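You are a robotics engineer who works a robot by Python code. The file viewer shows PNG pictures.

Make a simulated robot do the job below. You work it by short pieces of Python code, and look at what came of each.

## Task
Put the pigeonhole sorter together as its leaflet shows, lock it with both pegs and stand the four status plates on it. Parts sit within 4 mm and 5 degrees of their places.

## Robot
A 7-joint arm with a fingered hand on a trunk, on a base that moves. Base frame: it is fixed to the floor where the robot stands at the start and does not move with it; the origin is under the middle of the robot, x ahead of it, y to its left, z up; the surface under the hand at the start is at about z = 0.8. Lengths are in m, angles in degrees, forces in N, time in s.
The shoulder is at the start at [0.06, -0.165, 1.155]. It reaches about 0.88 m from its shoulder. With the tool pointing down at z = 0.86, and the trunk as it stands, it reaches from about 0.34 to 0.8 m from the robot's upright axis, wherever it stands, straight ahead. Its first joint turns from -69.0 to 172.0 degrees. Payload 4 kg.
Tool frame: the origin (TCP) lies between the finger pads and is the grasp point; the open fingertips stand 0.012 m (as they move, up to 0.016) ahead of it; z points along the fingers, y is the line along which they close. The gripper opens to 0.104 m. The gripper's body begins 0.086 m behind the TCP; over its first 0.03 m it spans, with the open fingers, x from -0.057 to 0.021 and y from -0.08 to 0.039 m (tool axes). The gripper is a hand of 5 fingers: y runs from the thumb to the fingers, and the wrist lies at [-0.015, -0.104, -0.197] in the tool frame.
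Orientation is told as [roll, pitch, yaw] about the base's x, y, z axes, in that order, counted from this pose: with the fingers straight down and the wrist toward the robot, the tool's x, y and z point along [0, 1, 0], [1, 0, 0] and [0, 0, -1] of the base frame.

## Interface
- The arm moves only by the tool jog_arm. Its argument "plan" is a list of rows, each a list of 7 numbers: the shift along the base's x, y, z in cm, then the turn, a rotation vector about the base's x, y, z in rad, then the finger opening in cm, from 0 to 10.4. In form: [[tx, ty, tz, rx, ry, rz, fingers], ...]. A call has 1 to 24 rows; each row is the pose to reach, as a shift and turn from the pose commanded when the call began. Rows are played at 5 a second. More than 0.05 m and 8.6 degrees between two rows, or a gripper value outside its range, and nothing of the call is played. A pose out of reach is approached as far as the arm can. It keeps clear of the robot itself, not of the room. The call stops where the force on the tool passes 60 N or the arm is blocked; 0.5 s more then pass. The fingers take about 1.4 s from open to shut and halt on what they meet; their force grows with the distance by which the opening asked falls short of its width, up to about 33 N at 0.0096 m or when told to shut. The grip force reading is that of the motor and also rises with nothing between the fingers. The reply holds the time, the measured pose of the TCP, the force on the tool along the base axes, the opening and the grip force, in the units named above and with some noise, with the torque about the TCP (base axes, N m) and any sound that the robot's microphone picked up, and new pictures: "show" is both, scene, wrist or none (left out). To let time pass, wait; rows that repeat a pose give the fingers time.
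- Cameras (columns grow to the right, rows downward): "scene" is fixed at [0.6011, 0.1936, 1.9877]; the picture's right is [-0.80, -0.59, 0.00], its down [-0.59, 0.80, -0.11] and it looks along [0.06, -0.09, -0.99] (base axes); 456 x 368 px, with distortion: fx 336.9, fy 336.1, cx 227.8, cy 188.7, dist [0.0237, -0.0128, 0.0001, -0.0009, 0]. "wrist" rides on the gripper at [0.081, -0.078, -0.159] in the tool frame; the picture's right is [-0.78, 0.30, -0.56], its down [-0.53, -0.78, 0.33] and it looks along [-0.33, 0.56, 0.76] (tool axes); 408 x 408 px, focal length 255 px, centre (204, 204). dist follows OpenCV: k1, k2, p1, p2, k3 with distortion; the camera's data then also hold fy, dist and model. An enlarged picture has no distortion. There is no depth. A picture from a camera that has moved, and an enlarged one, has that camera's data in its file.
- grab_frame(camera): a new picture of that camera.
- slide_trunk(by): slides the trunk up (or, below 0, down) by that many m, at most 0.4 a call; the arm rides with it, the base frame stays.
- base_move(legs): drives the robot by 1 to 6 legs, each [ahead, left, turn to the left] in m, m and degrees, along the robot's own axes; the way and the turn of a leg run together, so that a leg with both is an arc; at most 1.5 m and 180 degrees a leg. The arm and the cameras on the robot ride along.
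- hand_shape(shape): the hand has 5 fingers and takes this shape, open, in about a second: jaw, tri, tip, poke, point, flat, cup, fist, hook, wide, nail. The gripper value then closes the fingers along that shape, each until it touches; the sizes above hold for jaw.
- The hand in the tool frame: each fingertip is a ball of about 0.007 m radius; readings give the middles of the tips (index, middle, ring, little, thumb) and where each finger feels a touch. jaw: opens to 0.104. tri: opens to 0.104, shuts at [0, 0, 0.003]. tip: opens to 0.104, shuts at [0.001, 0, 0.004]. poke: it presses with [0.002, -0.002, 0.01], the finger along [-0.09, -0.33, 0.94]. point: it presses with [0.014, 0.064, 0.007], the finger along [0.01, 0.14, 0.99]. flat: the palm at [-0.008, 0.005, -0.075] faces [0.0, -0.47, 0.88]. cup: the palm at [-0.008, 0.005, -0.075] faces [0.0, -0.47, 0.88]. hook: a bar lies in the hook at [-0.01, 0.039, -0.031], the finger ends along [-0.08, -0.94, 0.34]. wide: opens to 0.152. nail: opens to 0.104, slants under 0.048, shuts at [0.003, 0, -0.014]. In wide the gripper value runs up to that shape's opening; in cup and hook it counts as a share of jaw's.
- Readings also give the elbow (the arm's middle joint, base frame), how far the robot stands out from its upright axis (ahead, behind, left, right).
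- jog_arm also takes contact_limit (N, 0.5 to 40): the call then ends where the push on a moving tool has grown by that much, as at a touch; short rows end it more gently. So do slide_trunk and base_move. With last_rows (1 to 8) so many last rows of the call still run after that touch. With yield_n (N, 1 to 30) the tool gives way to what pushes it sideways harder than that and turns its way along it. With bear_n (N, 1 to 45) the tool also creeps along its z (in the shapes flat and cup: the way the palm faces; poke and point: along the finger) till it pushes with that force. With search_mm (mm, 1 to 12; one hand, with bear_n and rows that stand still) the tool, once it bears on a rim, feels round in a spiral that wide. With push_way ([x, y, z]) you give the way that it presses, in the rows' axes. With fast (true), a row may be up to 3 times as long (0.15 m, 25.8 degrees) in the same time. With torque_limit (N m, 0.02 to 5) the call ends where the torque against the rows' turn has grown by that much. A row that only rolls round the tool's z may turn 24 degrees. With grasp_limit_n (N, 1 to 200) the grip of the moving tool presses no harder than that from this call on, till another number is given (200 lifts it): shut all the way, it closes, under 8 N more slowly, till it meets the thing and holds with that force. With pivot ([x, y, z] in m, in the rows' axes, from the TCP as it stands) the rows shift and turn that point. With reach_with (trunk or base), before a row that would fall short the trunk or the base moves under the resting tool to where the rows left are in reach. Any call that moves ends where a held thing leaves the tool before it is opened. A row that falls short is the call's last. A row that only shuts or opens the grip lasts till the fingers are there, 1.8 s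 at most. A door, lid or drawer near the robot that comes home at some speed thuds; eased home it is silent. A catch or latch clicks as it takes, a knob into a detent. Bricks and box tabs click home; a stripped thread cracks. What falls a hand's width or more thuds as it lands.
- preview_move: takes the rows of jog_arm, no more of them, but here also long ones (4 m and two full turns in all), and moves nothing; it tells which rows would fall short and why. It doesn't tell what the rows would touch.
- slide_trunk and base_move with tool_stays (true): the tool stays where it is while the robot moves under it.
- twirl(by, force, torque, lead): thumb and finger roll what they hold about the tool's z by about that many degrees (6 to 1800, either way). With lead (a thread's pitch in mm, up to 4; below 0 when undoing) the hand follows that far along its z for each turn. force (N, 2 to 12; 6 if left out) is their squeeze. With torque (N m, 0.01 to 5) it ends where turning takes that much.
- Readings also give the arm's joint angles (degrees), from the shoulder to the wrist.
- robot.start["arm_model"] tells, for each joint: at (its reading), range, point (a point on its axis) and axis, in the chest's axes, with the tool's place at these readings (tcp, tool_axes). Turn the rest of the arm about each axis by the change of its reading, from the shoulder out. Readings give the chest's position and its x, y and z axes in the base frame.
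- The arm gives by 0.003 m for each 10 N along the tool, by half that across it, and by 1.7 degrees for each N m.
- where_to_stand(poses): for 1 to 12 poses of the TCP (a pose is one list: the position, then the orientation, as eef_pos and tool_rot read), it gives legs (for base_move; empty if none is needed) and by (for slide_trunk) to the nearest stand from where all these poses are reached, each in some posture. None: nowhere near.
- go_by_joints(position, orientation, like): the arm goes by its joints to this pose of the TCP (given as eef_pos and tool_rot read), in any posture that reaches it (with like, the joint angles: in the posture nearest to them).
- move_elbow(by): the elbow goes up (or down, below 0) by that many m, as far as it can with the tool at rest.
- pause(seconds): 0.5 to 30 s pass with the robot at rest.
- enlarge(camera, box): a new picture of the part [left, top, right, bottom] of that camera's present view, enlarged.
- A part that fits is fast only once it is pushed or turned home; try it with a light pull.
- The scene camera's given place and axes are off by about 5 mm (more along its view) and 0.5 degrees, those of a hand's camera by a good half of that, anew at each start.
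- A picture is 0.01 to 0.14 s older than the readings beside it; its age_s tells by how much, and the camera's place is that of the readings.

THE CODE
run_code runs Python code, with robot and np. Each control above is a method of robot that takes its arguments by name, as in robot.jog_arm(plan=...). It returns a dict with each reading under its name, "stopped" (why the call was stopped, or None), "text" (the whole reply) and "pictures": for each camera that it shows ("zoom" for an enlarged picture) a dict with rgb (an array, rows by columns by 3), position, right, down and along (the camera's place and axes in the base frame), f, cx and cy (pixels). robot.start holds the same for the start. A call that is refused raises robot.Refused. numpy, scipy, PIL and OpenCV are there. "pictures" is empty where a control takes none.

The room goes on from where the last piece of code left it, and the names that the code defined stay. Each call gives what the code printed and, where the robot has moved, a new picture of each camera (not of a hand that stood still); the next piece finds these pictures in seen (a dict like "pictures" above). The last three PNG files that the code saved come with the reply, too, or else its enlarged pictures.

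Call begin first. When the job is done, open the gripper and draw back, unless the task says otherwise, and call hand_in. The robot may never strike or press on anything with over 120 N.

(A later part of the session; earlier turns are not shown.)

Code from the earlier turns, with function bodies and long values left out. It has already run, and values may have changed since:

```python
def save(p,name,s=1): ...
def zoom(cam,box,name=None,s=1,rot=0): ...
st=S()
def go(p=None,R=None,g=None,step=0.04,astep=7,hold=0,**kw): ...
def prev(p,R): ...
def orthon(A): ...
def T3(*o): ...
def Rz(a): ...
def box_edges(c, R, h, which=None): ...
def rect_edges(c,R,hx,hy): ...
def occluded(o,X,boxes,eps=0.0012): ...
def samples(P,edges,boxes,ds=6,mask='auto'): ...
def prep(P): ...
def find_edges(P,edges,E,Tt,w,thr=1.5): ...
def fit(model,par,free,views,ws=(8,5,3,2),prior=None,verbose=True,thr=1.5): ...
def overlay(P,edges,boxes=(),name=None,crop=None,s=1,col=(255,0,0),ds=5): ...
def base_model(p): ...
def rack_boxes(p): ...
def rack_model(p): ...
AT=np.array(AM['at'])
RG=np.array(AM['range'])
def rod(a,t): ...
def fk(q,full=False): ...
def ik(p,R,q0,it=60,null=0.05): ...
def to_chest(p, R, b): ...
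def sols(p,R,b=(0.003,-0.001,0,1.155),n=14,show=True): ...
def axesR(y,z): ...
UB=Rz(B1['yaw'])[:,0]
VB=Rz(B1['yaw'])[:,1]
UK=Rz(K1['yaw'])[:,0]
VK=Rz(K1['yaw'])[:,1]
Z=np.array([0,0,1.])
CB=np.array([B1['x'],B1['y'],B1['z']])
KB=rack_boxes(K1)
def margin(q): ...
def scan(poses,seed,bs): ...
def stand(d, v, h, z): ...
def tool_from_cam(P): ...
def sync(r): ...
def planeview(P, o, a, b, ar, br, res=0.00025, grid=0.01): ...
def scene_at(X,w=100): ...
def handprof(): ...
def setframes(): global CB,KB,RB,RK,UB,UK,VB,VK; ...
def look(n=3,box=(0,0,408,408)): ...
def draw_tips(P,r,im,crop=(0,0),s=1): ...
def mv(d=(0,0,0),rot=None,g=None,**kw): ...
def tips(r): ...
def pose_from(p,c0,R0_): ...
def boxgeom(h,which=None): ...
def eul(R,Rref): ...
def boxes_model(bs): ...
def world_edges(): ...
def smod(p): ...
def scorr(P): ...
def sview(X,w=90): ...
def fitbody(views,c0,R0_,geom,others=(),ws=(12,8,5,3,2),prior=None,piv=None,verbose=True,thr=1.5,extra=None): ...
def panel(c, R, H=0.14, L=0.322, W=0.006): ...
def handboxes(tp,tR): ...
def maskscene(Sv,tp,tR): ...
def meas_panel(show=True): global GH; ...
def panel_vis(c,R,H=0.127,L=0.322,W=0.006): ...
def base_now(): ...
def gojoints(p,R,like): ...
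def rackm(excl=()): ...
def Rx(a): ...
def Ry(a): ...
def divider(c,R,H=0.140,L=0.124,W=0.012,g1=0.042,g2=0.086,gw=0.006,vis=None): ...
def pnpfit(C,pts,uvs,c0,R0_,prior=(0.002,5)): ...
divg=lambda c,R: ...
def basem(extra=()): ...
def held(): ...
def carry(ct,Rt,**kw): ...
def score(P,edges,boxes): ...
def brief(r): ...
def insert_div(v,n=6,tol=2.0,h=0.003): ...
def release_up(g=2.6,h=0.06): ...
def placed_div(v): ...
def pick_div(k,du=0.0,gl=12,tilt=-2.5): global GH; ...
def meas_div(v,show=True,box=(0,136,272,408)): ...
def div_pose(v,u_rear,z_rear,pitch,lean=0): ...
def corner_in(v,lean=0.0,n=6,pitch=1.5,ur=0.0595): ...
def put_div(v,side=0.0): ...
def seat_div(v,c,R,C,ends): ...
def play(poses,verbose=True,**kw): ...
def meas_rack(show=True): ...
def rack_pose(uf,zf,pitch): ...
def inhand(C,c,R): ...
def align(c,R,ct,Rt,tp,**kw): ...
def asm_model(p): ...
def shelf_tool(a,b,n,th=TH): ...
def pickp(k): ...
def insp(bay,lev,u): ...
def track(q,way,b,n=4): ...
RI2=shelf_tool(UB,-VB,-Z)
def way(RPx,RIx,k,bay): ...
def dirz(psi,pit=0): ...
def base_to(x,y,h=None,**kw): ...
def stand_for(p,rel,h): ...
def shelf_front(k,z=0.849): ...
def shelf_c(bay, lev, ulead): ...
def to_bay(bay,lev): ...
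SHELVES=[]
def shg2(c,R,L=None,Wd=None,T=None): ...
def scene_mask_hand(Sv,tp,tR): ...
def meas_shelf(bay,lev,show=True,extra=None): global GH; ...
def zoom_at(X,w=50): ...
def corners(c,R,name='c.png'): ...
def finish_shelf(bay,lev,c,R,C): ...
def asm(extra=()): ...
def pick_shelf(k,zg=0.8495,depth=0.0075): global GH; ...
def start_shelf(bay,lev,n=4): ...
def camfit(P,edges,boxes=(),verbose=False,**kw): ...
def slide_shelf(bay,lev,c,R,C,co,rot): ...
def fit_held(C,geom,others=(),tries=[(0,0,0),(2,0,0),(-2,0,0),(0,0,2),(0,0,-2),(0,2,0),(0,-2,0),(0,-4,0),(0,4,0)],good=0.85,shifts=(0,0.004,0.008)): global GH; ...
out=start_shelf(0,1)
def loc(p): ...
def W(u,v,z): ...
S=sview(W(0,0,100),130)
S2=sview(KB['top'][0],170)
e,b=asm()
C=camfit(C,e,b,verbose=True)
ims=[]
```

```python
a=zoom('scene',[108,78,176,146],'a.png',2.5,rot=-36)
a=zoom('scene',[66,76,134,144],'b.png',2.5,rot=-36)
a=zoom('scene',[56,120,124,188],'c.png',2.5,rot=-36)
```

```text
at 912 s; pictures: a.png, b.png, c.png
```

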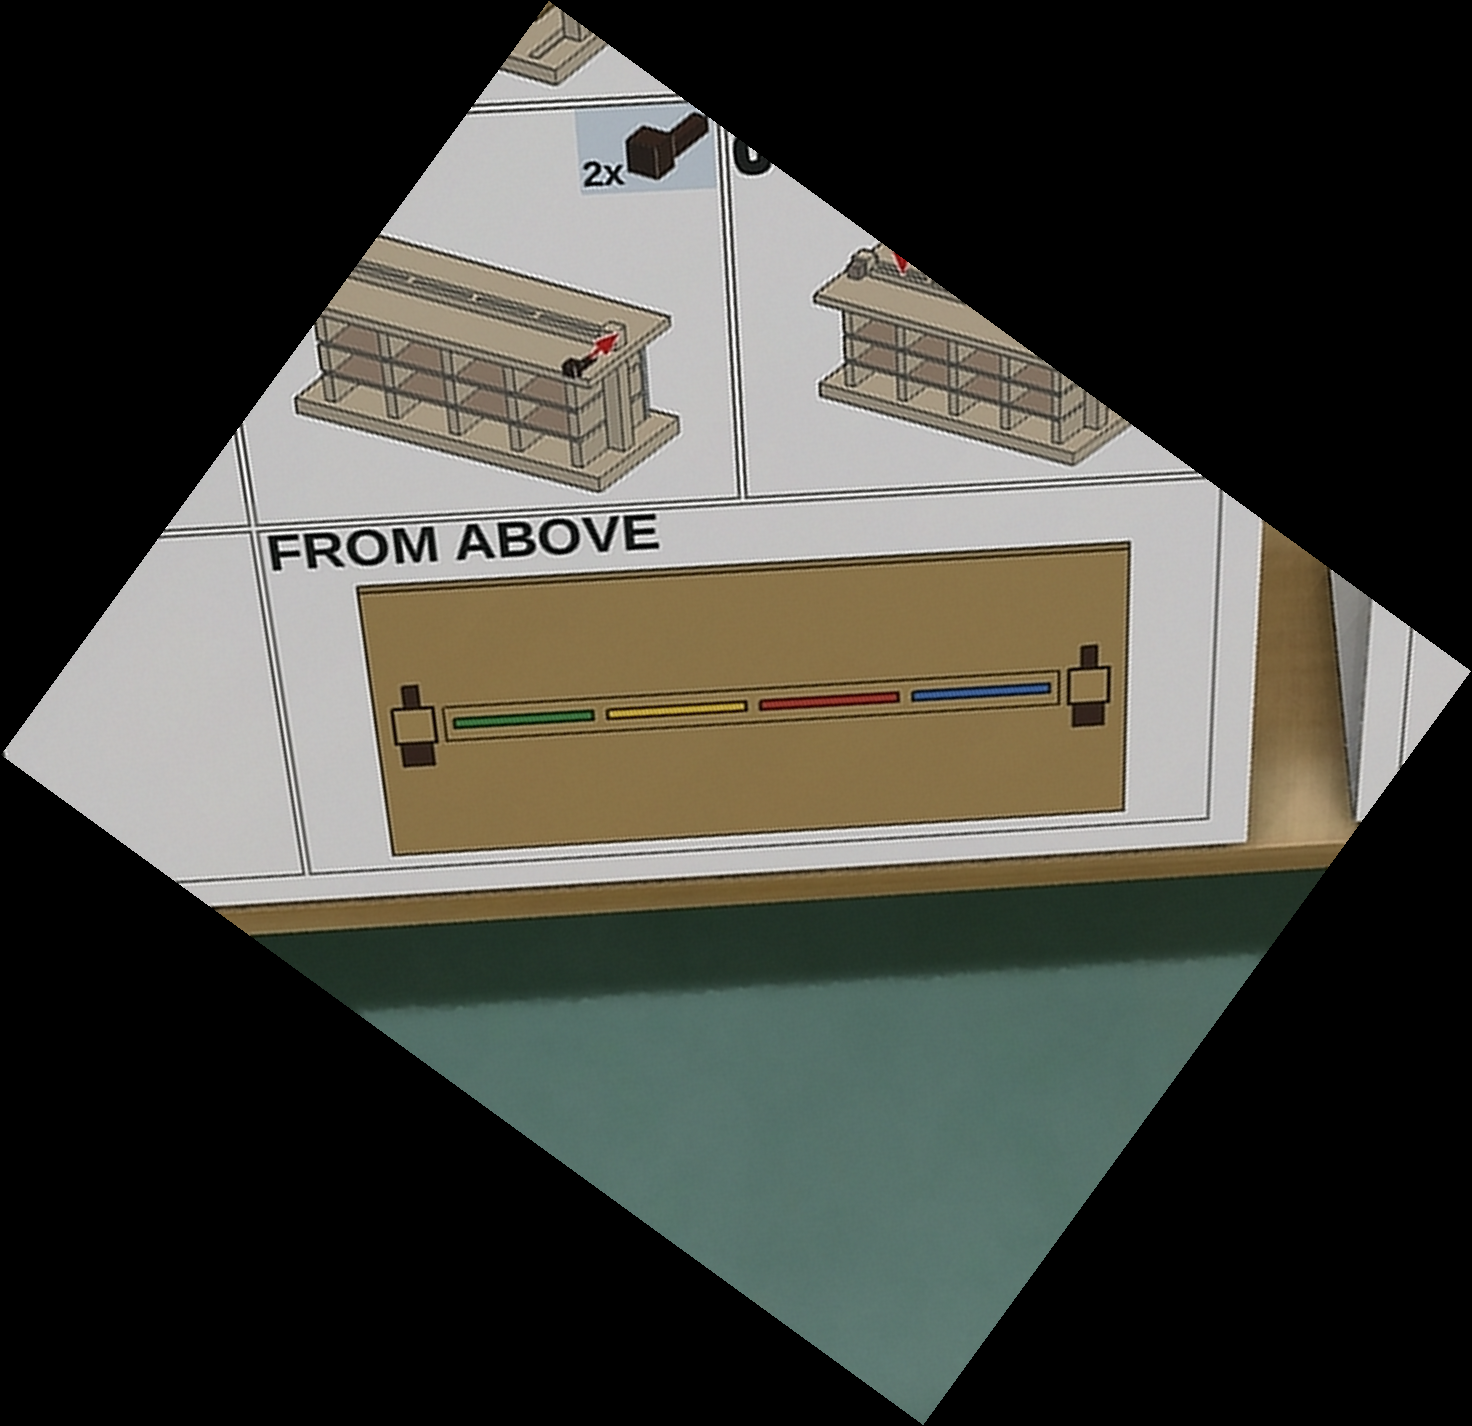

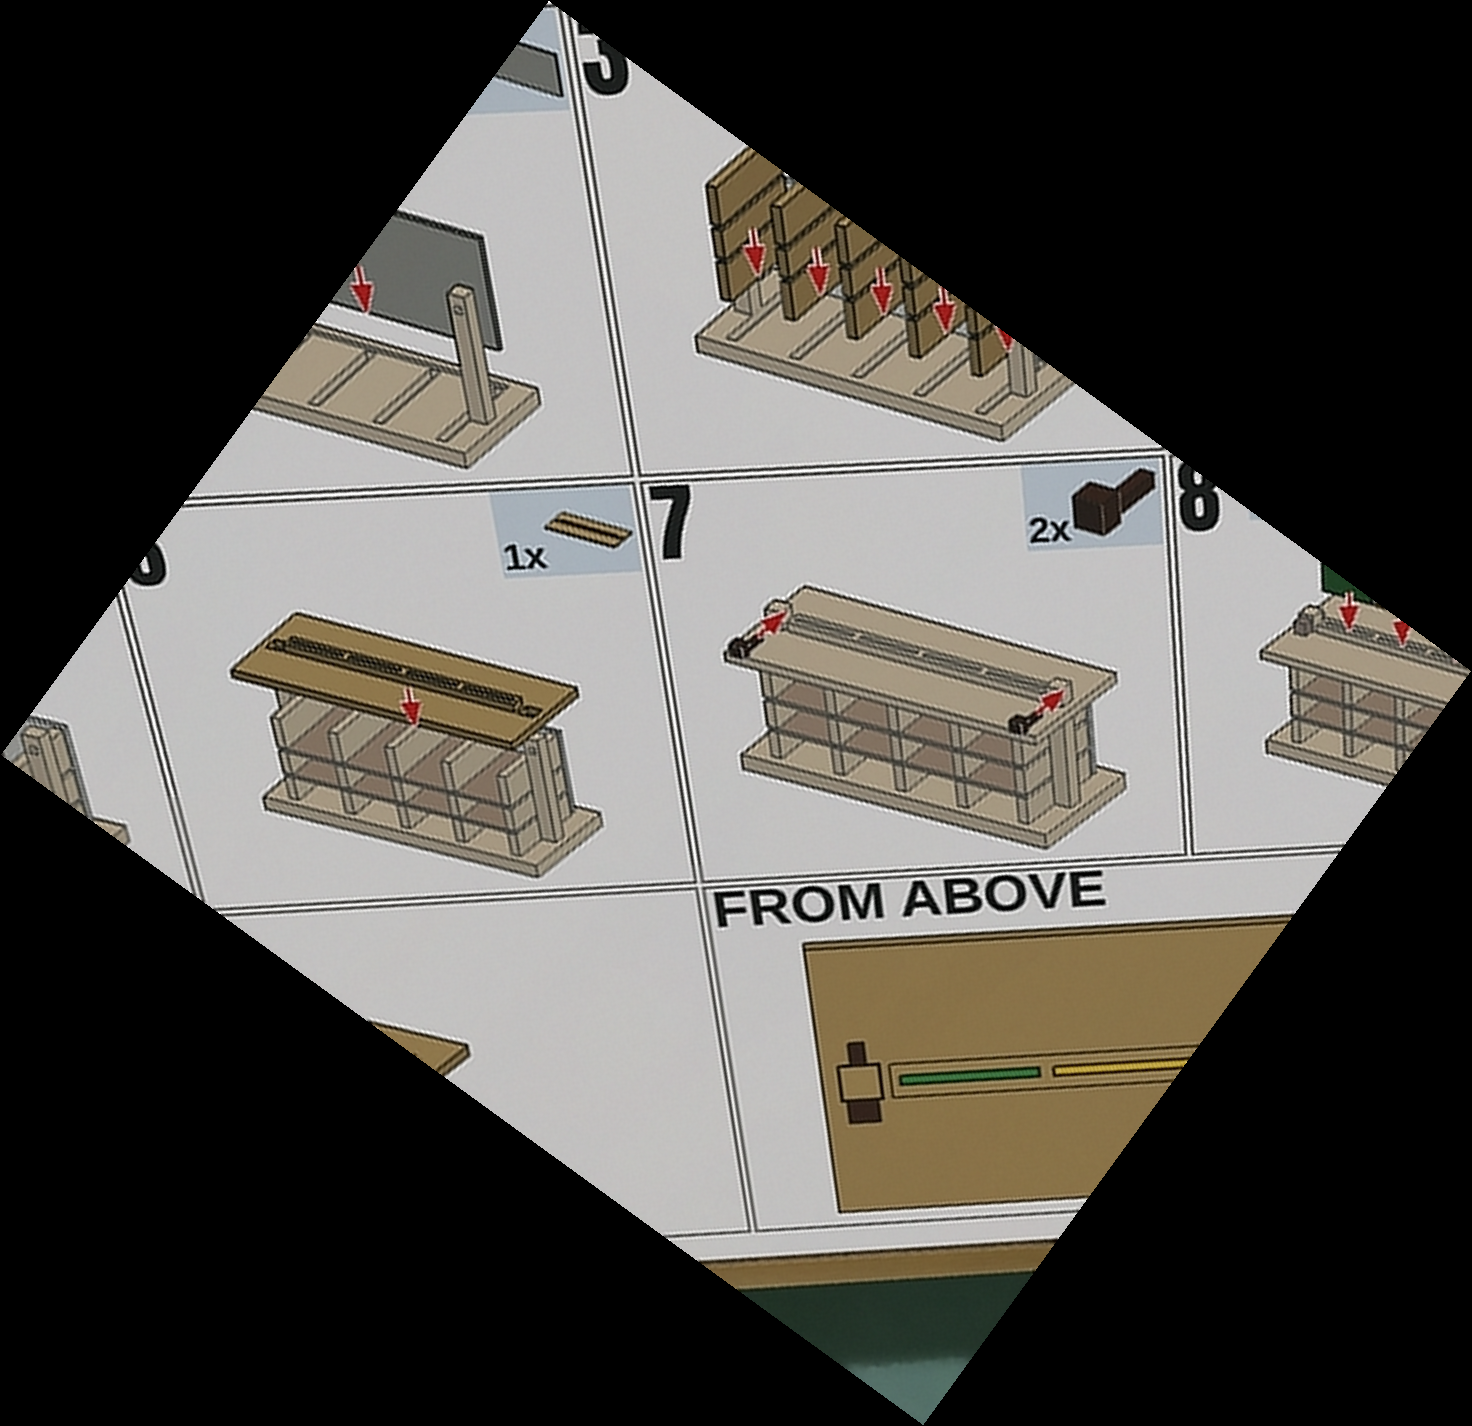

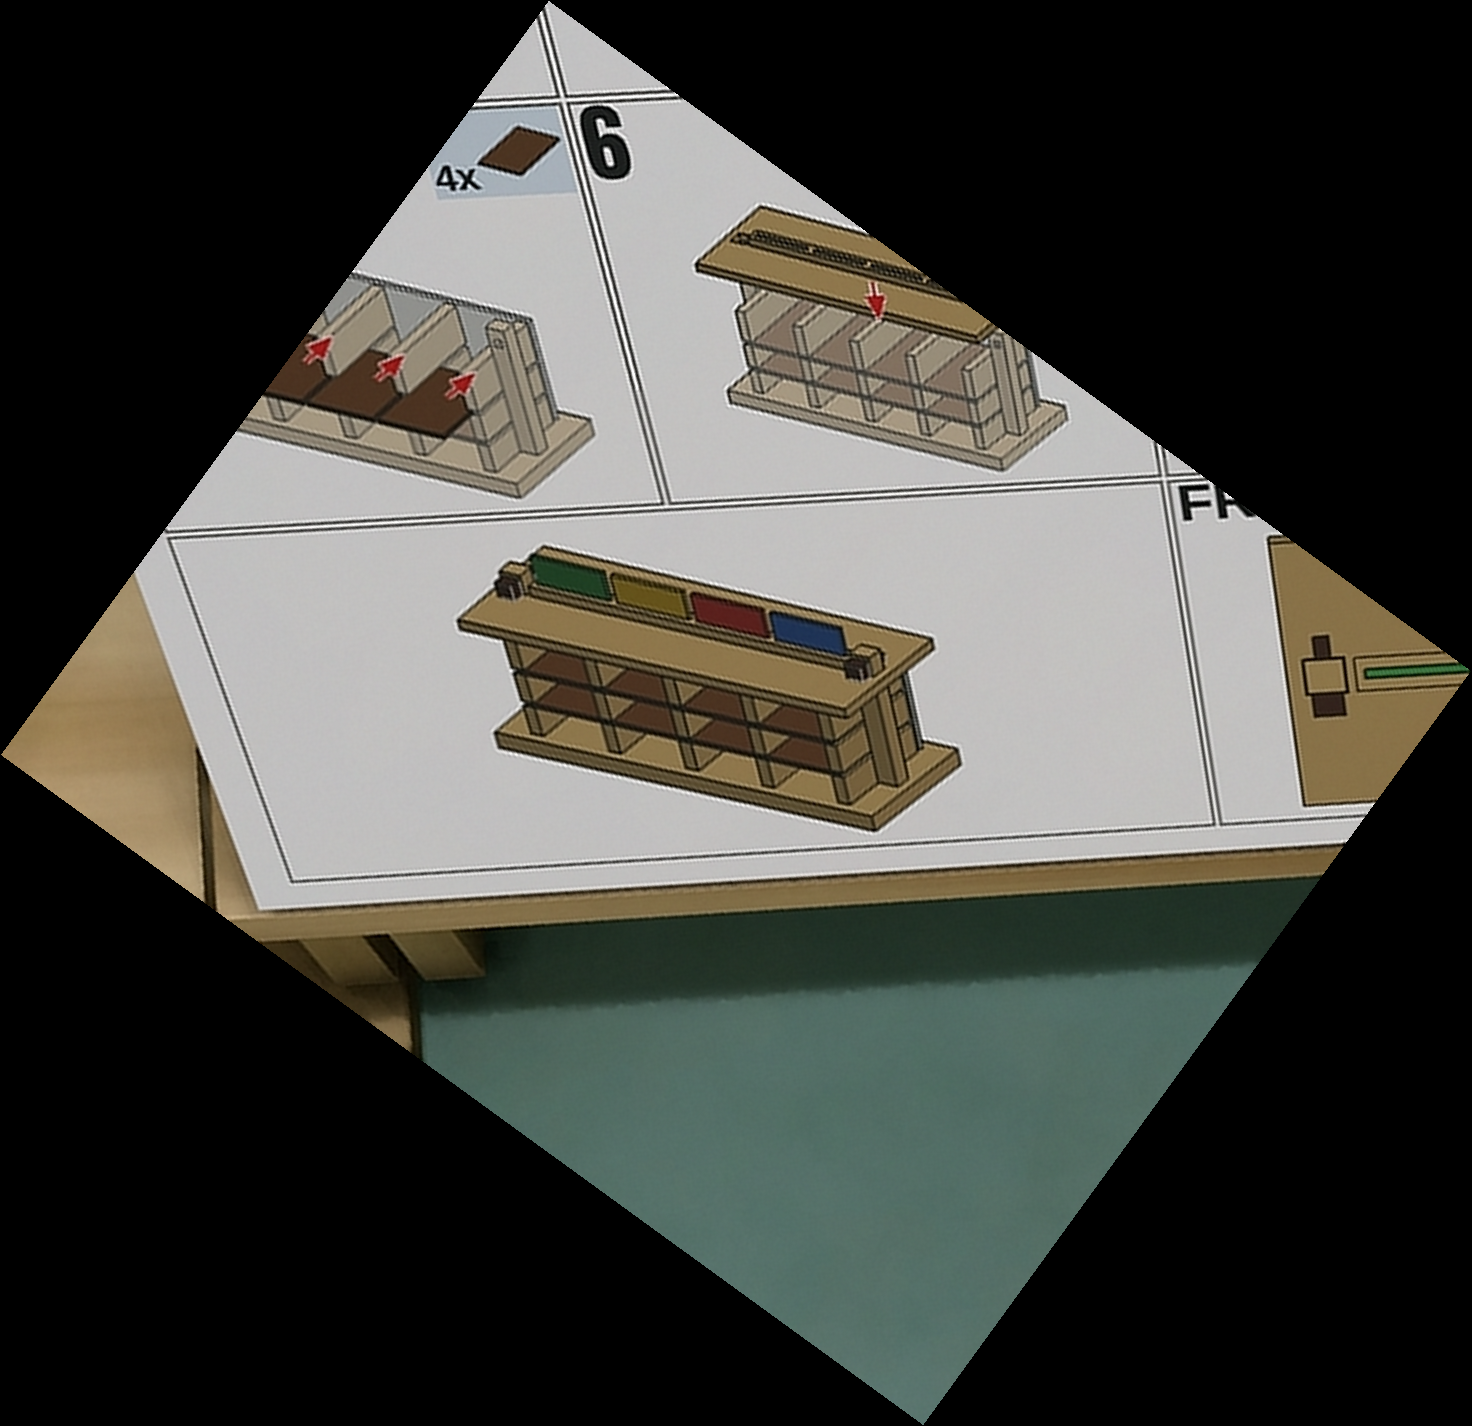

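```python
print(RG.T, AT)
cT=KB['top'][0]; print(KB['top'])
pg=np.array([cT[0],cT[1],0.890])-UK*0.016
Rg=axesR(-Z,UK)
pp=W(0,0,152)
for nm,p,R in [('grasp',pg,Rg),('place y=-u',pp,axesR(-UB,-Z)),('place y=+u',pp,axesR(UB,-Z))]:
    for h,rel in [(-34,(0.68,-0.27)),(0,(0.55,-0.2)),(0,(0.5,0.0)),(-60,(0.55,0.1)),(40,(0.35,-0.5))]:
        x,y,_=stand_for(p,rel,h); print(nm,h,rel,round(x,2),round(y,2))
        sols(p,R,(x,y,h,1.26),n=10)
```

```text
[[ -66.  -23. -147.    2. -164. -115. -172.]
 [ 170.  147.  147.  144.  164.  115.  172.]] [  97.19   11.25  -69.72  111.38 -114.11  111.91  -89.91]
(array([ 0.7285, -0.2262,  0.8976]), array([[ 0.974 ,  0.2266,  0.    ],
       [-0.2266,  0.974 , -0.    ],
       [-0.    ,  0.    ,  1.    ]]), array([0.0061, 0.1914, 0.0716]))
grasp -34 (0.68, -0.27) 0.3 0.38
   q [  34.   51.  -50.   79. -119.   24.   -2.] margin 45 elbow [ 0.23 -0.07  1.08]
   q [  71.   55. -111.   79.    0.   -6.  -91.] margin 36 elbow [ 0.27 -0.12  1.19]
   q [  82.  -13.  128.   79.  151.   68. -124.] margin 10 elbow [0.56 0.08 1.2 ]
grasp 0 (0.55, -0.2) 0.16 -0.02
   q [ 32.  48. -70. 112.  -7. -71. -92.] margin 32 elbow [ 0.36 -0.43  1.06]
   q [ -3.  11. -13. 112. 164.  60.  33.] margin 0 elbow [ 0.22 -0.25  0.93]
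grasp 0 (0.5, 0.0) 0.21 -0.22
   q [  14.   11.  -57.  106.  -32.  -86. -111.] margin 29 elbow [ 0.36 -0.43  0.94]
grasp -60 (0.55, 0.1) 0.35 0.2
   q [  4.  -9. -14. 100.  22. -62. 142.] margin 14 elbow [0.31 0.07 0.93]
   q [  19.   19.  -45.  100. -153.   47.   -0.] margin 11 elbow [ 0.22 -0.08  0.96]
grasp 40 (0.35, -0.5) 0.12 -0.06
   q [ -34.   41.   10.  120.  -13.  -67. -101.] margin 24 elbow [ 0.32 -0.41  1.04]
   q [ 21.  84. -75. 120.  -3. -75. -50.] margin 24 elbow [ 0.51 -0.4   1.21]
   q [ 72. -17. 129. 120.  12. -56.  81.] margin 6 elbow [0.45 0.11 1.15]
place y=-u -34 (0.68, -0.27) 0.16 0.87
   none
place y=-u 0 (0.55, -0.2) 0.02 0.47
   q [  85.   30.  -97.   54.  113. -111. -145.] margin 4 elbow [0.38 0.16 1.23]
   q [  89.  -22.  106.   54. -114. -110.  156.] margin 1 elbow [0.4  0.41 1.25]
place y=-u 0 (0.5, 0.0) 0.07 0.27
   q [  89.   14. -105.   65.  -53.   97.   57.] margin 18 elbow [0.46 0.04 1.25]
place y=-u -60 (0.55, 0.1) 0.21 0.7
   none
place y=-u 40 (0.35, -0.5) -0.02 0.43
   q [ 99.  17. 117.  72.  51.  97. -31.] margin 18 elbow [0.45 0.45 1.3 ]
   q [ 83.  81. -97.  72. -64. 106.  39.] margin 9 elbow [0.4  0.13 1.25]
   q [  65.   81.  -75.   72.  113. -108. -139.] margin 7 elbow [0.39 0.13 1.24]
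place y=+u -34 (0.68, -0.27) 0.16 0.87
   q [ 57.  44. -46.  69.  69. -63. -13.] margin 52 elbow [0.17 0.39 1.14]
   q [  49.   35.  -25.   69. -125.   73.  162.] margin 10 elbow [0.19 0.42 1.09]
   q [ 78.  50. -84.  69. -90.  47. 171.] margin 1 elbow [0.16 0.37 1.21]
place y=+u 0 (0.55, -0.2) 0.02 0.47
   q [ 67.  59. -77. 113.  43. -72.  68.] margin 31 elbow [0.26 0.03 1.19]
   q [  80.   59.  -93.  113. -135.   67. -107.] margin 29 elbow [0.26 0.02 1.23]
   q [ 30.  37. -25. 113.  26. -91.  40.] margin 24 elbow [0.23 0.11 1.03]
   q [ -58.  138.   31.  113. -130.   43.  -80.] margin 8 elbow [0.3  0.08 1.38]
place y=+u 0 (0.5, 0.0) 0.07 0.27
   q [  94.   27. -111.  116. -132.   80.  -73.] margin 28 elbow [ 0.44 -0.03  1.28]
   q [ 79.  30. -94. 116.  41. -90.  96.] margin 25 elbow [ 0.42 -0.05  1.2 ]
   q [  25.    0.  -32.  116.  -11. -108.   35.] margin 7 elbow [0.28 0.11 0.96]
   q [  20.   -9.  -25.  116.  160.  105. -156.] margin 4 elbow [0.26 0.17 0.95]
place y=+u -60 (0.55, 0.1) 0.21 0.7
   q [ 66.  22. -73.  94.  58. -63.  17.] margin 45 elbow [0.15 0.25 1.14]
   q [  93.   22. -108.   94. -107.   39. -149.] margin 23 elbow [0.16 0.23 1.27]
place y=+u 40 (0.35, -0.5) -0.02 0.43
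   q [  41.  109.  -70.  123. -136.   52.  -89.] margin 21 elbow [0.29 0.05 1.34]
   q [-24.  46.  40. 123.  31. -90.  42.] margin 21 elbow [0.23 0.09 1.05]
   q [ 86.  -7. 104. 123. -42. -70. -79.] margin 16 elbow [0.37 0.57 1.23]
   q [164.  48. 139. 123.  25. -29. 138.] margin 6 elbow [0.35 0.19 1.47]
at 912 s; pictures: none, as the robot has not moved
```

```python
RU=axesR(UB,-Z)
b=(0.16,0.87,-34.3,1.264)
for v in (117,39,-39,-117):
    q,e=ik(*to_chest(W(75,v,115),RU,b),np.array([57,44,-46,69,69,-63,-13.]),it=40); print(v,q.round(0),e)
b=(0.13,0.72,-34.3,1.264)
for v in (117,39,-39,-117):
    q,e=ik(*to_chest(W(75,v,115),RU,b),np.array([57,44,-46,69,69,-63,-13.]),it=40); print(v,q.round(0),e)
print(np.array([0.13,0.72,0])@UK, np.array([0.104,0.992,0])@UK)
r=go(W(-220,60,280))
sols(W(-200,60,280),RU,base_now())
```

```text
117 [ 59.  32. -56.  70.  58. -58.   4.] 2.1458048851157427e-16
39 [ 61.  31. -51.  56.  64. -57. -13.] 3.4892491745754524e-16
-39 [ 68.  24. -44.  29.  70. -57. -36.] 4.79616193868328e-14
-117 [ 77.  19. -45.   2.  79. -56. -57.] 0.05393481297358227
117 [ 59.  24. -65.  84.  44. -64.  29.] 1.5231643082884558e-16
39 [ 59.  28. -60.  78.  50. -61.  17.] 1.3800267490734997e-16
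-39 [ 59.  30. -56.  68.  58. -58.   3.] 4.328251316650805e-16
-117 [ 62.  29. -51.  52.  65. -57. -15.] 3.1134643802107016e-16
-0.03655776932906886 -0.12352523233621954
t913 pos [0.3579, 0.3612, 1.1028] rot [87.4, 88.2, -81.1] F [-0.6, 0.7, 0.5] M [0.02, 0.01, 0.01] w 0.0000 gf 7.9 err mm [-1.7 -0.  -3.8]
   q [-45. 116.  34.  86. 123. -43. -22.] margin 21 elbow [-0.01  0.5   1.36]
   q [114.  -7. 115.  86. 101.  79.  75.] margin 16 elbow [0.33 0.66 1.39]
   q [-35. 135.   2.  86. -10.  31. 128.] margin 12 elbow [0.05 0.54 1.45]
   q [ 57.  65. -37.  86. -97.  75. 166.] margin 6 elbow [0.   0.49 1.19]
at 913 s; pictures: scene, wrist
```

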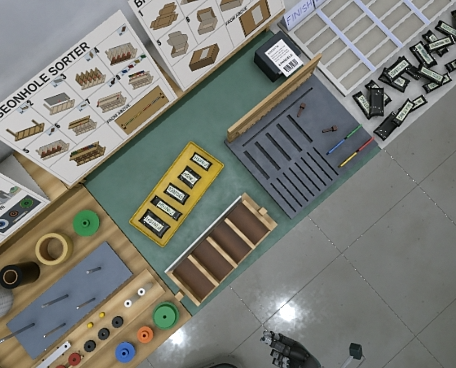

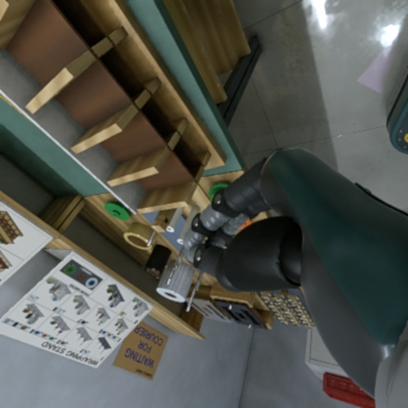

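```python
r=base_to(0.125,0.70,-34.3)
print(loc(st.p))
q,e=ik(*to_chest(W(-100,0,290),RU,base_now()),np.array([57,44,-46,69,69,-63,-13.]),it=40); print(q.round(0),e)
r=gojoints(W(-100,0,290),RU,q)
r=robot.hand_shape(shape='tri'); st.g=10.4
r=go(W(20,-10,250),RU,g=4)
C=look(3); save(C,'a.png',0.8)
```

```text
t915 pos [0.3819, 0.0712, 1.1019] rot [91.4, 88.3, -77.1] F [-0.1, 0.1, -0.7] M [0.03, 0.0, -0.01] w 0.0000 gf 8.5 [0.1278, 0.702, -34.6] [23.3, 37.3, 27.0, 90.7, 73.5, -99.5, 128.2] [0.1271, 0.6983, 1.2624]
[-155.2 -223.2  276.4]
[ 76.  60. -63. 117.  72. -73.  30.] 2.3874970211543695e-16
t918 pos [0.4696, 0.2835, 1.1165] rot [-0.1, -0.1, -8.5] F [0.2, 0.1, 0.1] M [0.01, -0.02, 0.03] w 0.0000 gf 8.1 [0.1278, 0.7018, -34.6] [74.3, 59.9, -60.8, 118.0, 71.7, -74.8, 29.7] [0.1277, 0.6979, 1.2618]
t921 pos [0.5848, 0.2541, 1.0748] rot [0.3, 0.4, -8.4] F [0.4, 0.4, -1.0] M [-0.05, -0.04, -0.02] w 0.0430 gf 1.2 err mm [-1.9 -2.5 -1.8]
at 921 s; pictures: scene, wrist, a.png
```

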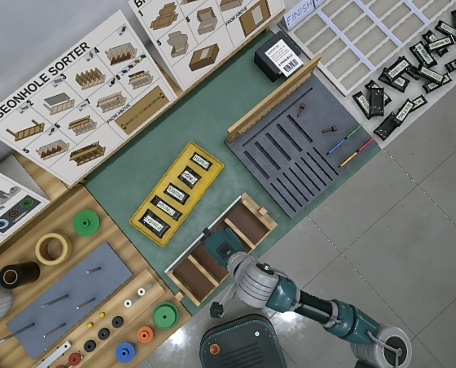

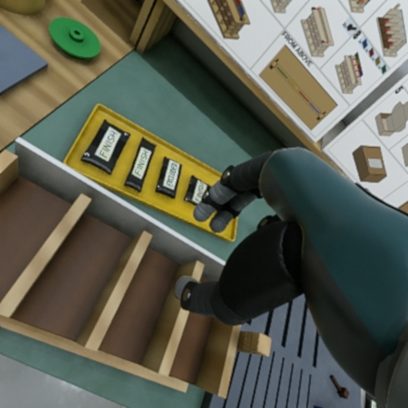

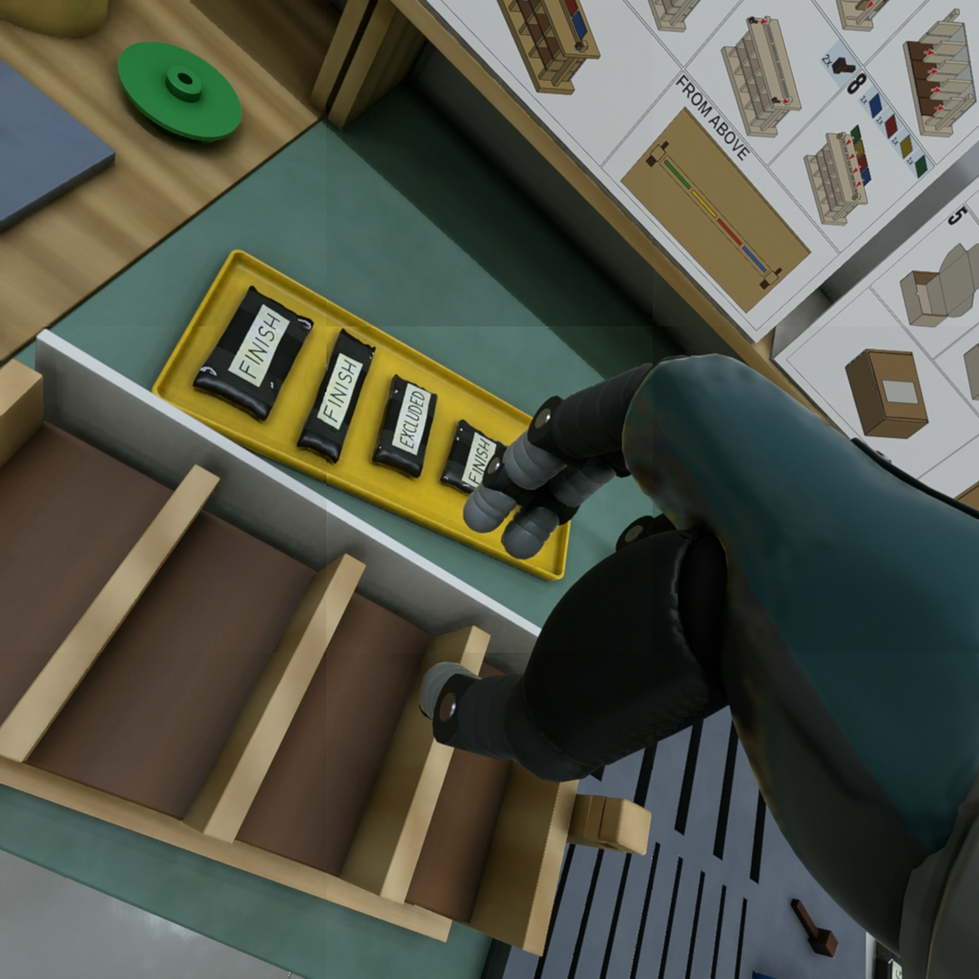

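```python
e,b=asm()
C=camfit(C,e,b,verbose=True)
a=planeview(C,W(0,0,128),-VB,-UB,(-0.18,0.18),(-0.10,-0.04),res=0.0003,grid=0.01)
print([ (loc(s[0]),(s[2]*1000).round(1)) for s in SHELVES])
zs=max(loc(s[0])[2] for s in SHELVES)+2
a2=planeview(C,W(0,0,zs),-VB,-UB,(-0.18,0.18),(-0.09,0.08),res=0.0003,grid=0.01)
save(np.vstack([a,a2]),'a.png')
```

```text
cam score 0.93 [ 0.9 -1.5 -2.1]
[(array([   6. , -116.7,   38.9]), array([63.5,  2.2, 36.4])), (array([  2. , -38.9,  38.9]), array([63.5,  2.2, 36.4])), (array([ 2. , 38.9, 38.9]), array([63.5,  2.2, 36.4])), (array([  2. , 116.7,  38.9]), array([63.5,  2.2, 36.4])), (array([   2. , -116.7,   79.7]), array([63.5,  2.2, 36.4])), (array([  2. , -38.9,  79.7]), array([63.5,  2.2, 36.4])), (array([ 2. , 38.9, 79.7]), array([63.5,  2.2, 36.4])), (array([  2. , 116.7,  79.7]), array([63.5,  2.2, 36.4]))]
at 921 s; pictures: a.png
```

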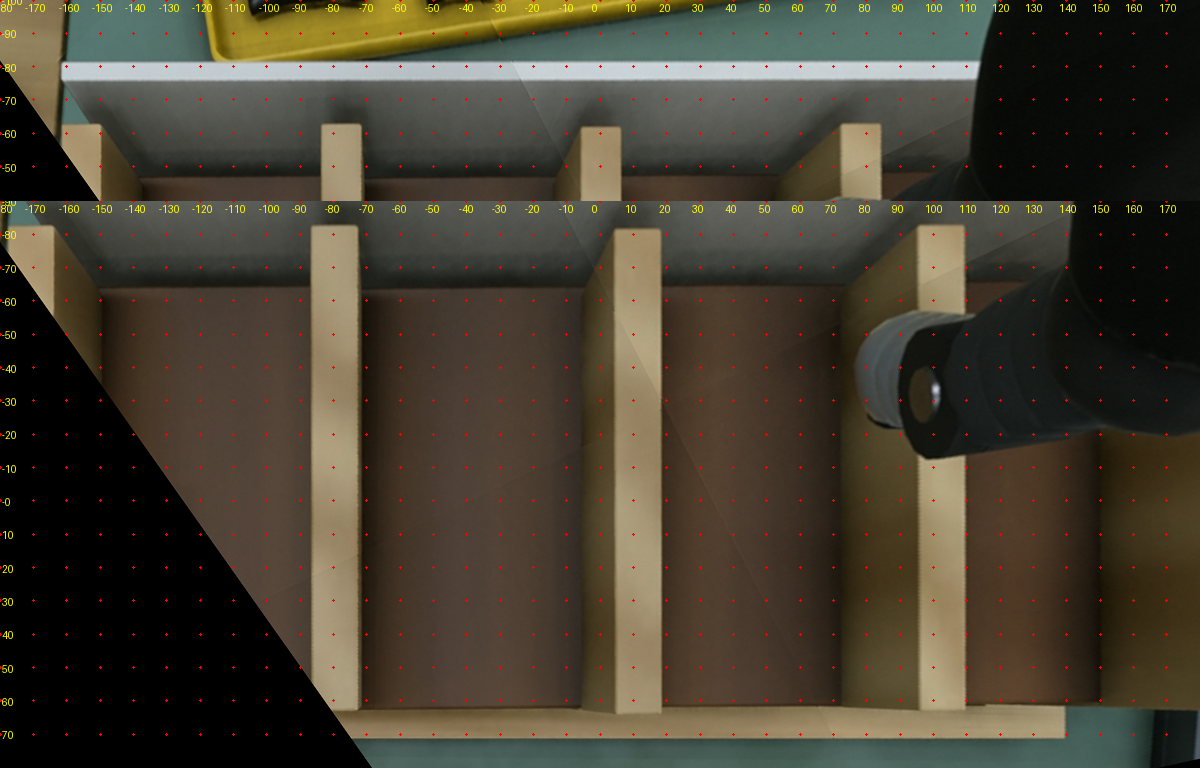

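```python
r=go(W(74,-39,165),RU,g=3.0,hold=2)
C=look(3); C=camfit(C,e,b,verbose=True); print(loc(C['tp']),loc(st.p),eul(C['tR'],RU),r['fingertips'])
d=W(74,-39,124)-C['tp']
r=mv(d,contact_limit=3)
C=look(3); C=camfit(C,e,b,verbose=True); print(loc(C['tp']),loc(st.p),eul(C['tR'],RU))
for t in r['fingertips']: print(loc(C['tp']+C['tR']@np.array(t)))
save(draw_tips(C,r,C['rgb'].copy()),'a.png',0.8)
```

```text
t922 pos [0.6345, 0.2185, 0.9894] rot [0.2, 0.3, -8.4] F [0.61, 0.07, -0.42] M [-0.01, 0.01, -0.01] w 0.0288 gf 0.1 err mm [-1.3 -1.5 -2.2]
cam score 0.98 [ 1.2 -0.6 -0.1]
[ 72.8 -41.1 163. ] [ 74. -39. 165.] [0.32 0.25 0.02] [[0.0084, 0.0229, 0.0042], [-0.0089, 0.0217, 0.0042], [-0.0248, -0.0068, -0.0544], [-0.0361, -0.0084, -0.0612], [-0.0008, -0.0228, 0.003]]
t924 pos [0.6363, 0.2209, 0.9516] rot [0.2, 0.3, -8.4] F [-0.3, 0.5, 0.2] M [-0.02, -0.01, -0.01] w 0.0288 gf 0.0 err mm [-1. -1. -1.]
cam score 0.93 [ 0.8 -1.7  0.8]
[ 74.4 -38.8 127.8] [ 75.2 -36.9 126. ] [0.26 0.33 0.11]
[ 97.3 -30.5 123.5]
[ 96.1 -47.8 123.5]
[ 67.8 -63.9 182.1]
[ 66.2 -75.3 188.8]
[ 51.6 -39.6 124.9]
at 924 s; pictures: scene, wrist, a.png
```

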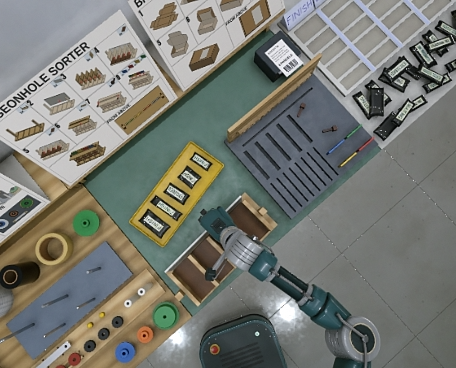

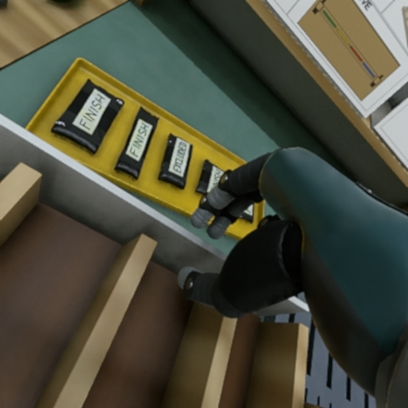

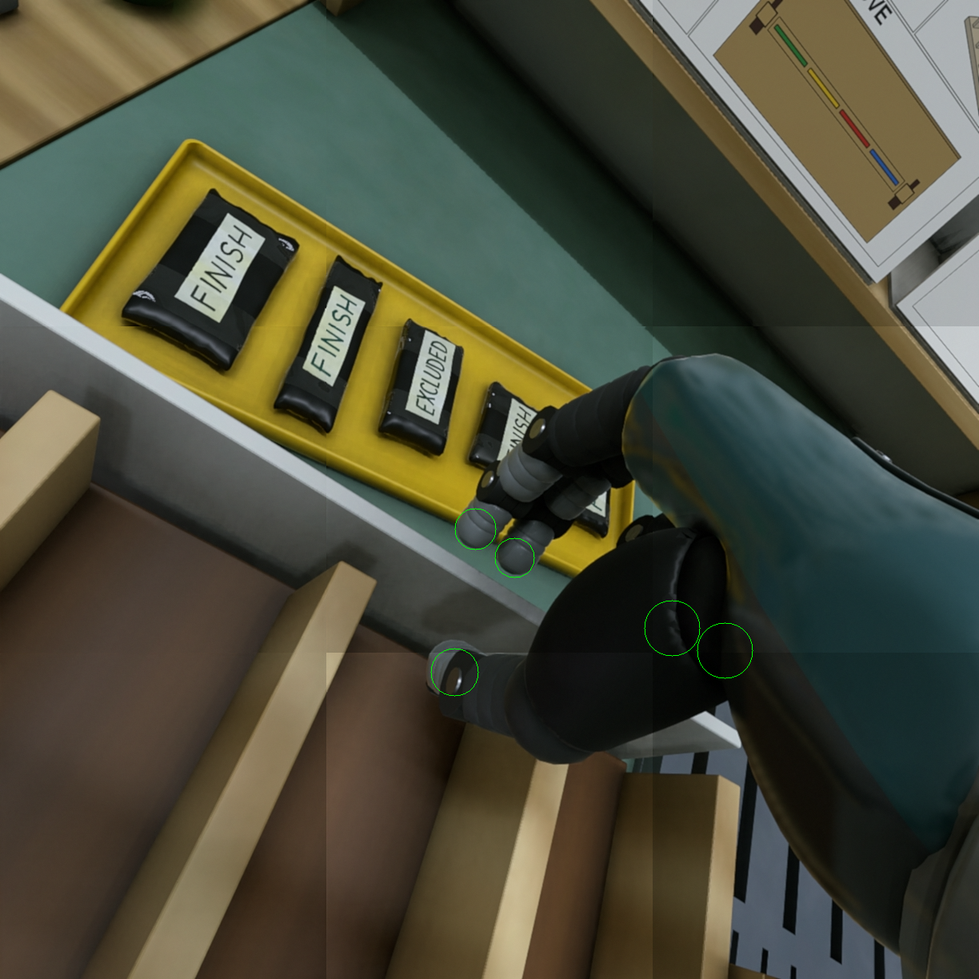

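```python
r=mv(-Z*0.003)
r=mv(-UB*0.014,step=0.002,contact_limit=5,hold=2)
def pview(name='a.png'):
    global C
    C=look(3); C=camfit(C,e,b,verbose=True); print(loc(C['tp']),[loc(C['tp']+C['tR']@np.array(t)) for t in st.last['fingertips'][:2]])
    a=planeview(C,W(0,0,128),-VB,-UB,(-0.18,0.18),(-0.10,-0.04),res=0.0003,grid=0.01)
    save(a,name)
pview()
```

```text
t924 pos [0.6372, 0.2206, 0.9498] rot [0.2, 0.3, -8.4] F [0.6, -0.5, 0.0] M [-0.02, -0.01, 0.02] w 0.0288 gf 0.2 err mm [-0.1 -1.3  0.2]
t926 pos [0.6231, 0.2237, 0.9501] rot [0.2, 0.3, -8.4] F [-0.09, -0.11, 0.14] M [0.01, 0.0, -0.03] w 0.0288 gf 0.1 err mm [-0.4 -0.2  0.5]
cam score 0.97 [ 1.6 -1.7 -0.2]
[ 61.  -38.6 123. ] [array([ 83.9, -30.2, 118.7]), array([ 82.6, -47.5, 118.7])]
at 927 s; pictures: scene, wrist, a.png
```

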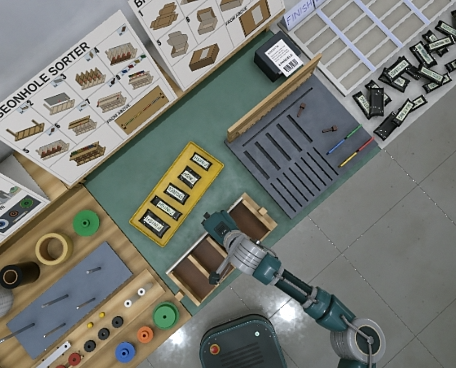

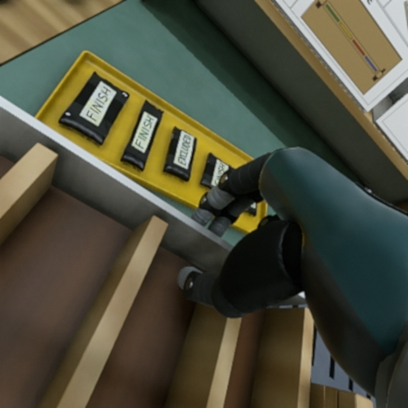

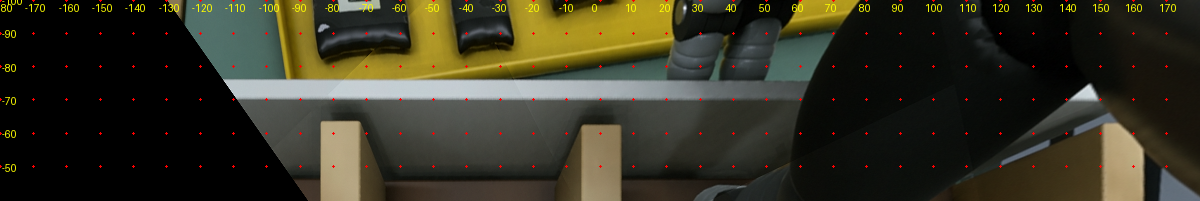

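```python
r=mv(-UB*0.004,step=0.001,contact_limit=5,hold=2)
pview('a.png')
r=mv(UB*0.006,step=0.002,hold=3)
pview('b.png')
```

```text
t928 pos [0.6183, 0.2249, 0.949] rot [0.2, 0.3, -8.4] F [0.72, -0.45, 0.01] M [0.01, -0.03, 0.01] w 0.0288 gf 0.0 err mm [-1.2  0.4 -0.6]
cam score 0.97 [-1.4 -0.4 -0.1]
[ 56.6 -37.8 123.1] [array([ 79.5, -29.4, 118.8]), array([ 78.3, -46.7, 118.8])]
t929 pos [0.6248, 0.2228, 0.9485] rot [0.2, 0.3, -8.4] F [-0.09, -0.2, -0.31] M [0.01, 0.02, 0.0] w 0.0287 gf 0.1 err mm [-0.6 -0.8 -1.1]
cam score 0.97 [-0.5 -1.3  0.3]
[ 62.4 -37.9 122.6] [array([ 85.3, -29.6, 118.3]), array([ 84.1, -46.8, 118.2])]
at 929 s; pictures: scene, wrist, a.png, b.png
```

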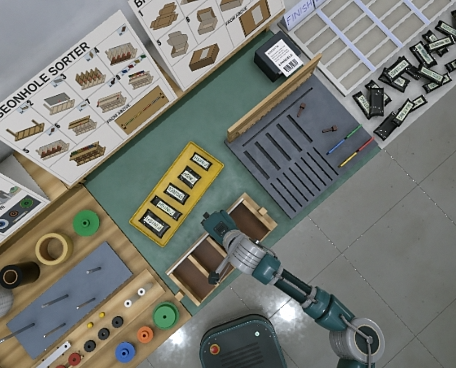

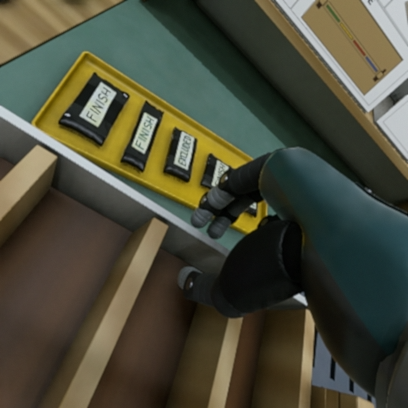

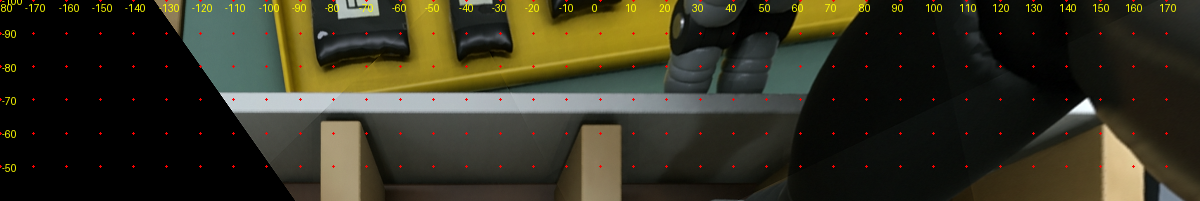

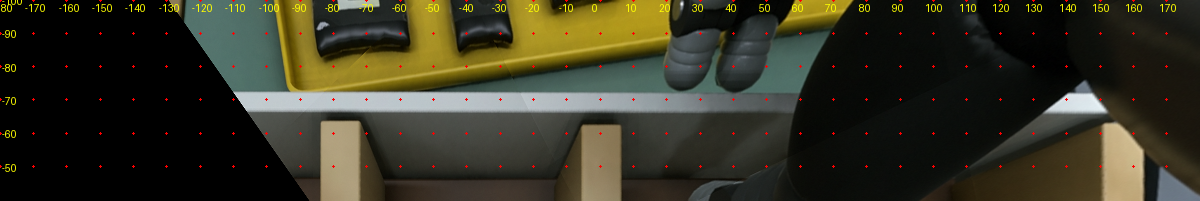

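```python
r=mv(Z*0.05); r=go(W(0,-39,290))
S=sview(W(0,0,100),130); save(S,'a.png',1.5)
import time
t0=time.time()
print(pg@UK,pg@VK)
res=[]
for seed in ([34,51,-50,79,-119,24,-2],[20,25,28,82,62,-85,108],[32,48,-70,80,-7,-50,-92]):
    bs=[]
    for lat in (0.0,0.15,0.3,0.45):
        for h in (-60,-40,-13,10):
            for zc in (1.1,1.25):
                q=UK*0.04+VK*(pg@VK+lat); bs.append((round(q[0],3),round(q[1],3),h,zc))
    o=scan([(pg,Rg),(pg-UK*0.1+Z*0.03,Rg)],np.array(seed,float),bs)
    for m,bb,ms in o[:4]:
        q,_=ik(*to_chest(pg,Rg,bb),np.array(seed,float),it=30); print(round(m),bb,ms,q.round(0))
    print(time.time()-t0)
```

```text
t930 pos [0.6253, 0.2231, 0.9979] rot [0.2, 0.3, -8.4] F [-0.2, 0.7, -0.3] M [0.01, 0.03, 0.0] w 0.0287 gf 0.1 err mm [-0.1 -0.5 -1.7]
t932 pos [0.5632, 0.2325, 1.1139] rot [0.2, 0.3, -8.4] F [-0.4, -0.6, -0.2] M [0.01, 0.01, -0.03] w 0.0287 gf 0.1 err mm [ 0.6  1.6 -2.7]
0.7447654578438712 -0.05522961689815779
43 (np.float64(0.128), np.float64(0.375), -40, 1.1) [49. 43.] [  73.   26.  -74.   56. -109.   35.    3.]
43 (np.float64(0.128), np.float64(0.375), -13, 1.1) [46. 43.] [  50.   65.  -52.   79. -118.   36.   15.]
34 (np.float64(0.128), np.float64(0.375), 10, 1.25) [44. 34.] [ -22.   70.    1.   72. -115.   12.   15.]
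32 (np.float64(0.128), np.float64(0.375), -13, 1.25) [46. 32.] [  40.   54.  -52.   63. -118.   20.    7.]
2.025002956390381
35 (np.float64(0.128), np.float64(0.375), 10, 1.25) [41. 35.] [ 29.  18.  74.  72.  21. -66. 119.]
24 (np.float64(0.128), np.float64(0.375), -13, 1.25) [28. 24.] [ 40.   5.  52.  63.  16. -59. 121.]
20 (np.float64(0.128), np.float64(0.375), -13, 1.1) [25. 20.] [ 51.   2.  52.  79.   3. -78. 127.]
17 (np.float64(0.128), np.float64(0.375), -40, 1.25) [18. 17.] [ 52.  -5.  15.  32.  24. -41. 129.]
3.5304172039031982
46 (np.float64(0.128), np.float64(0.375), 10, 1.25) [63. 46.] [  5.  84. -48.  72. -46.  -5. -33.]
43 (np.float64(0.094), np.float64(0.229), -40, 1.1) [43. 43.] [  84.   20.  -99.   73.   48.  -35. -129.]
39 (np.float64(0.026), np.float64(-0.063), -13, 1.25) [40. 39.] [  54.   17.  -79.   75.    4.  -59. -102.]
39 (np.float64(0.094), np.float64(0.229), -13, 1.25) [63. 39.] [  57.   52.  -84.   80.   17.  -30. -108.]
5.171739339828491
at 932 s; pictures: scene, wrist, a.png
```

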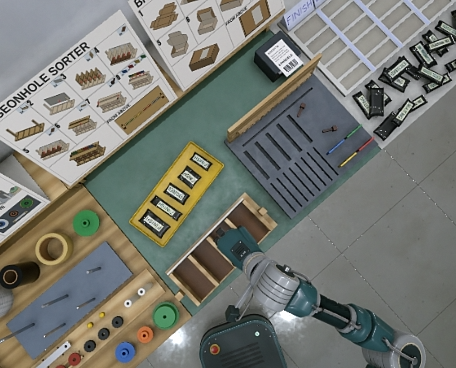

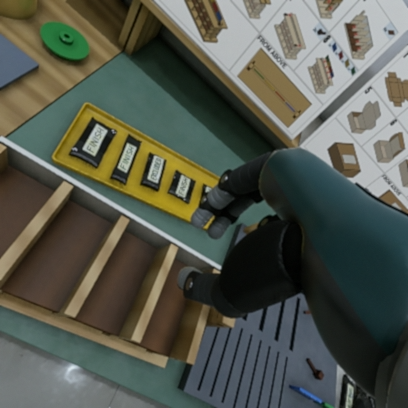

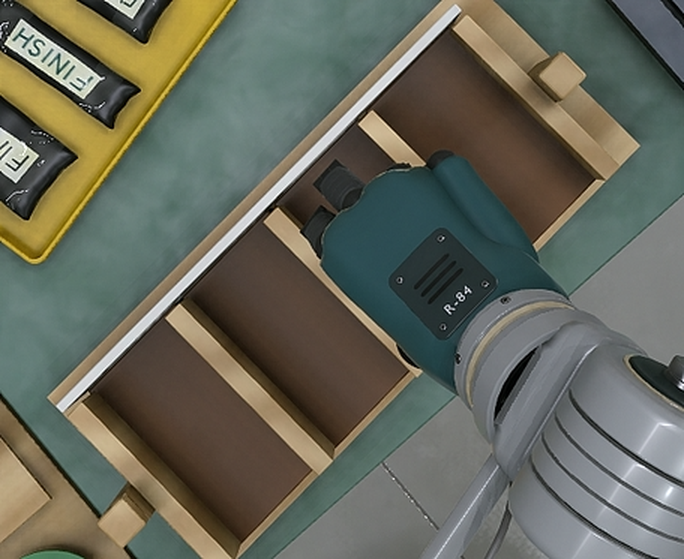

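```python
r=base_to(0.128,0.702,-13)
r=base_to(0.115,0.33,-13)
RUK=axesR(UK,-Z)
def WK(u,v,z): return np.array([cT[0],cT[1],0])+UK*u/1000+VK*v/1000+Z*z
def lk(p): q=np.array(p)-np.array([cT[0],cT[1],0]); return np.array([q@UK*1000,q@VK*1000,q[2]*1000]).round(1)
print(lk(st.p))
print(prev(WK(-120,60,1.0),RUK))
```

```text
t934 pos [0.702, 0.4207, 1.1142] rot [0.2, 0.2, 12.7] F [0.1, 0.3, 0.4] M [0.0, -0.02, 0.0] w 0.0287 gf 0.3 [0.1262, 0.7041, -13.1] [76.6, 46.2, -62.1, 94.4, 70.2, -73.6, 18.4] [0.1303, 0.697, 1.2625]
t937 pos [0.6885, 0.045, 1.114] rot [0.2, 0.2, 12.7] F [1.0, -0.7, 0.1] M [0.01, 0.05, 0.0] w 0.0287 gf 0.0 [0.1129, 0.3283, -12.9] [76.6, 46.2, -62.0, 94.3, 70.3, -73.5, 18.3] [0.1181, 0.3225, 1.2624]
[-100.   255.9 1114.4]
every row is in reach
fingertips at the last pose, as now bent (base frame): [[0.649, -0.138, 0.996], [0.646, -0.155, 0.996], [0.614, -0.164, 1.055], [0.61, -0.174, 1.061], [0.604, -0.136, 0.997]]
at 937 s; pictures: scene, wrist
```

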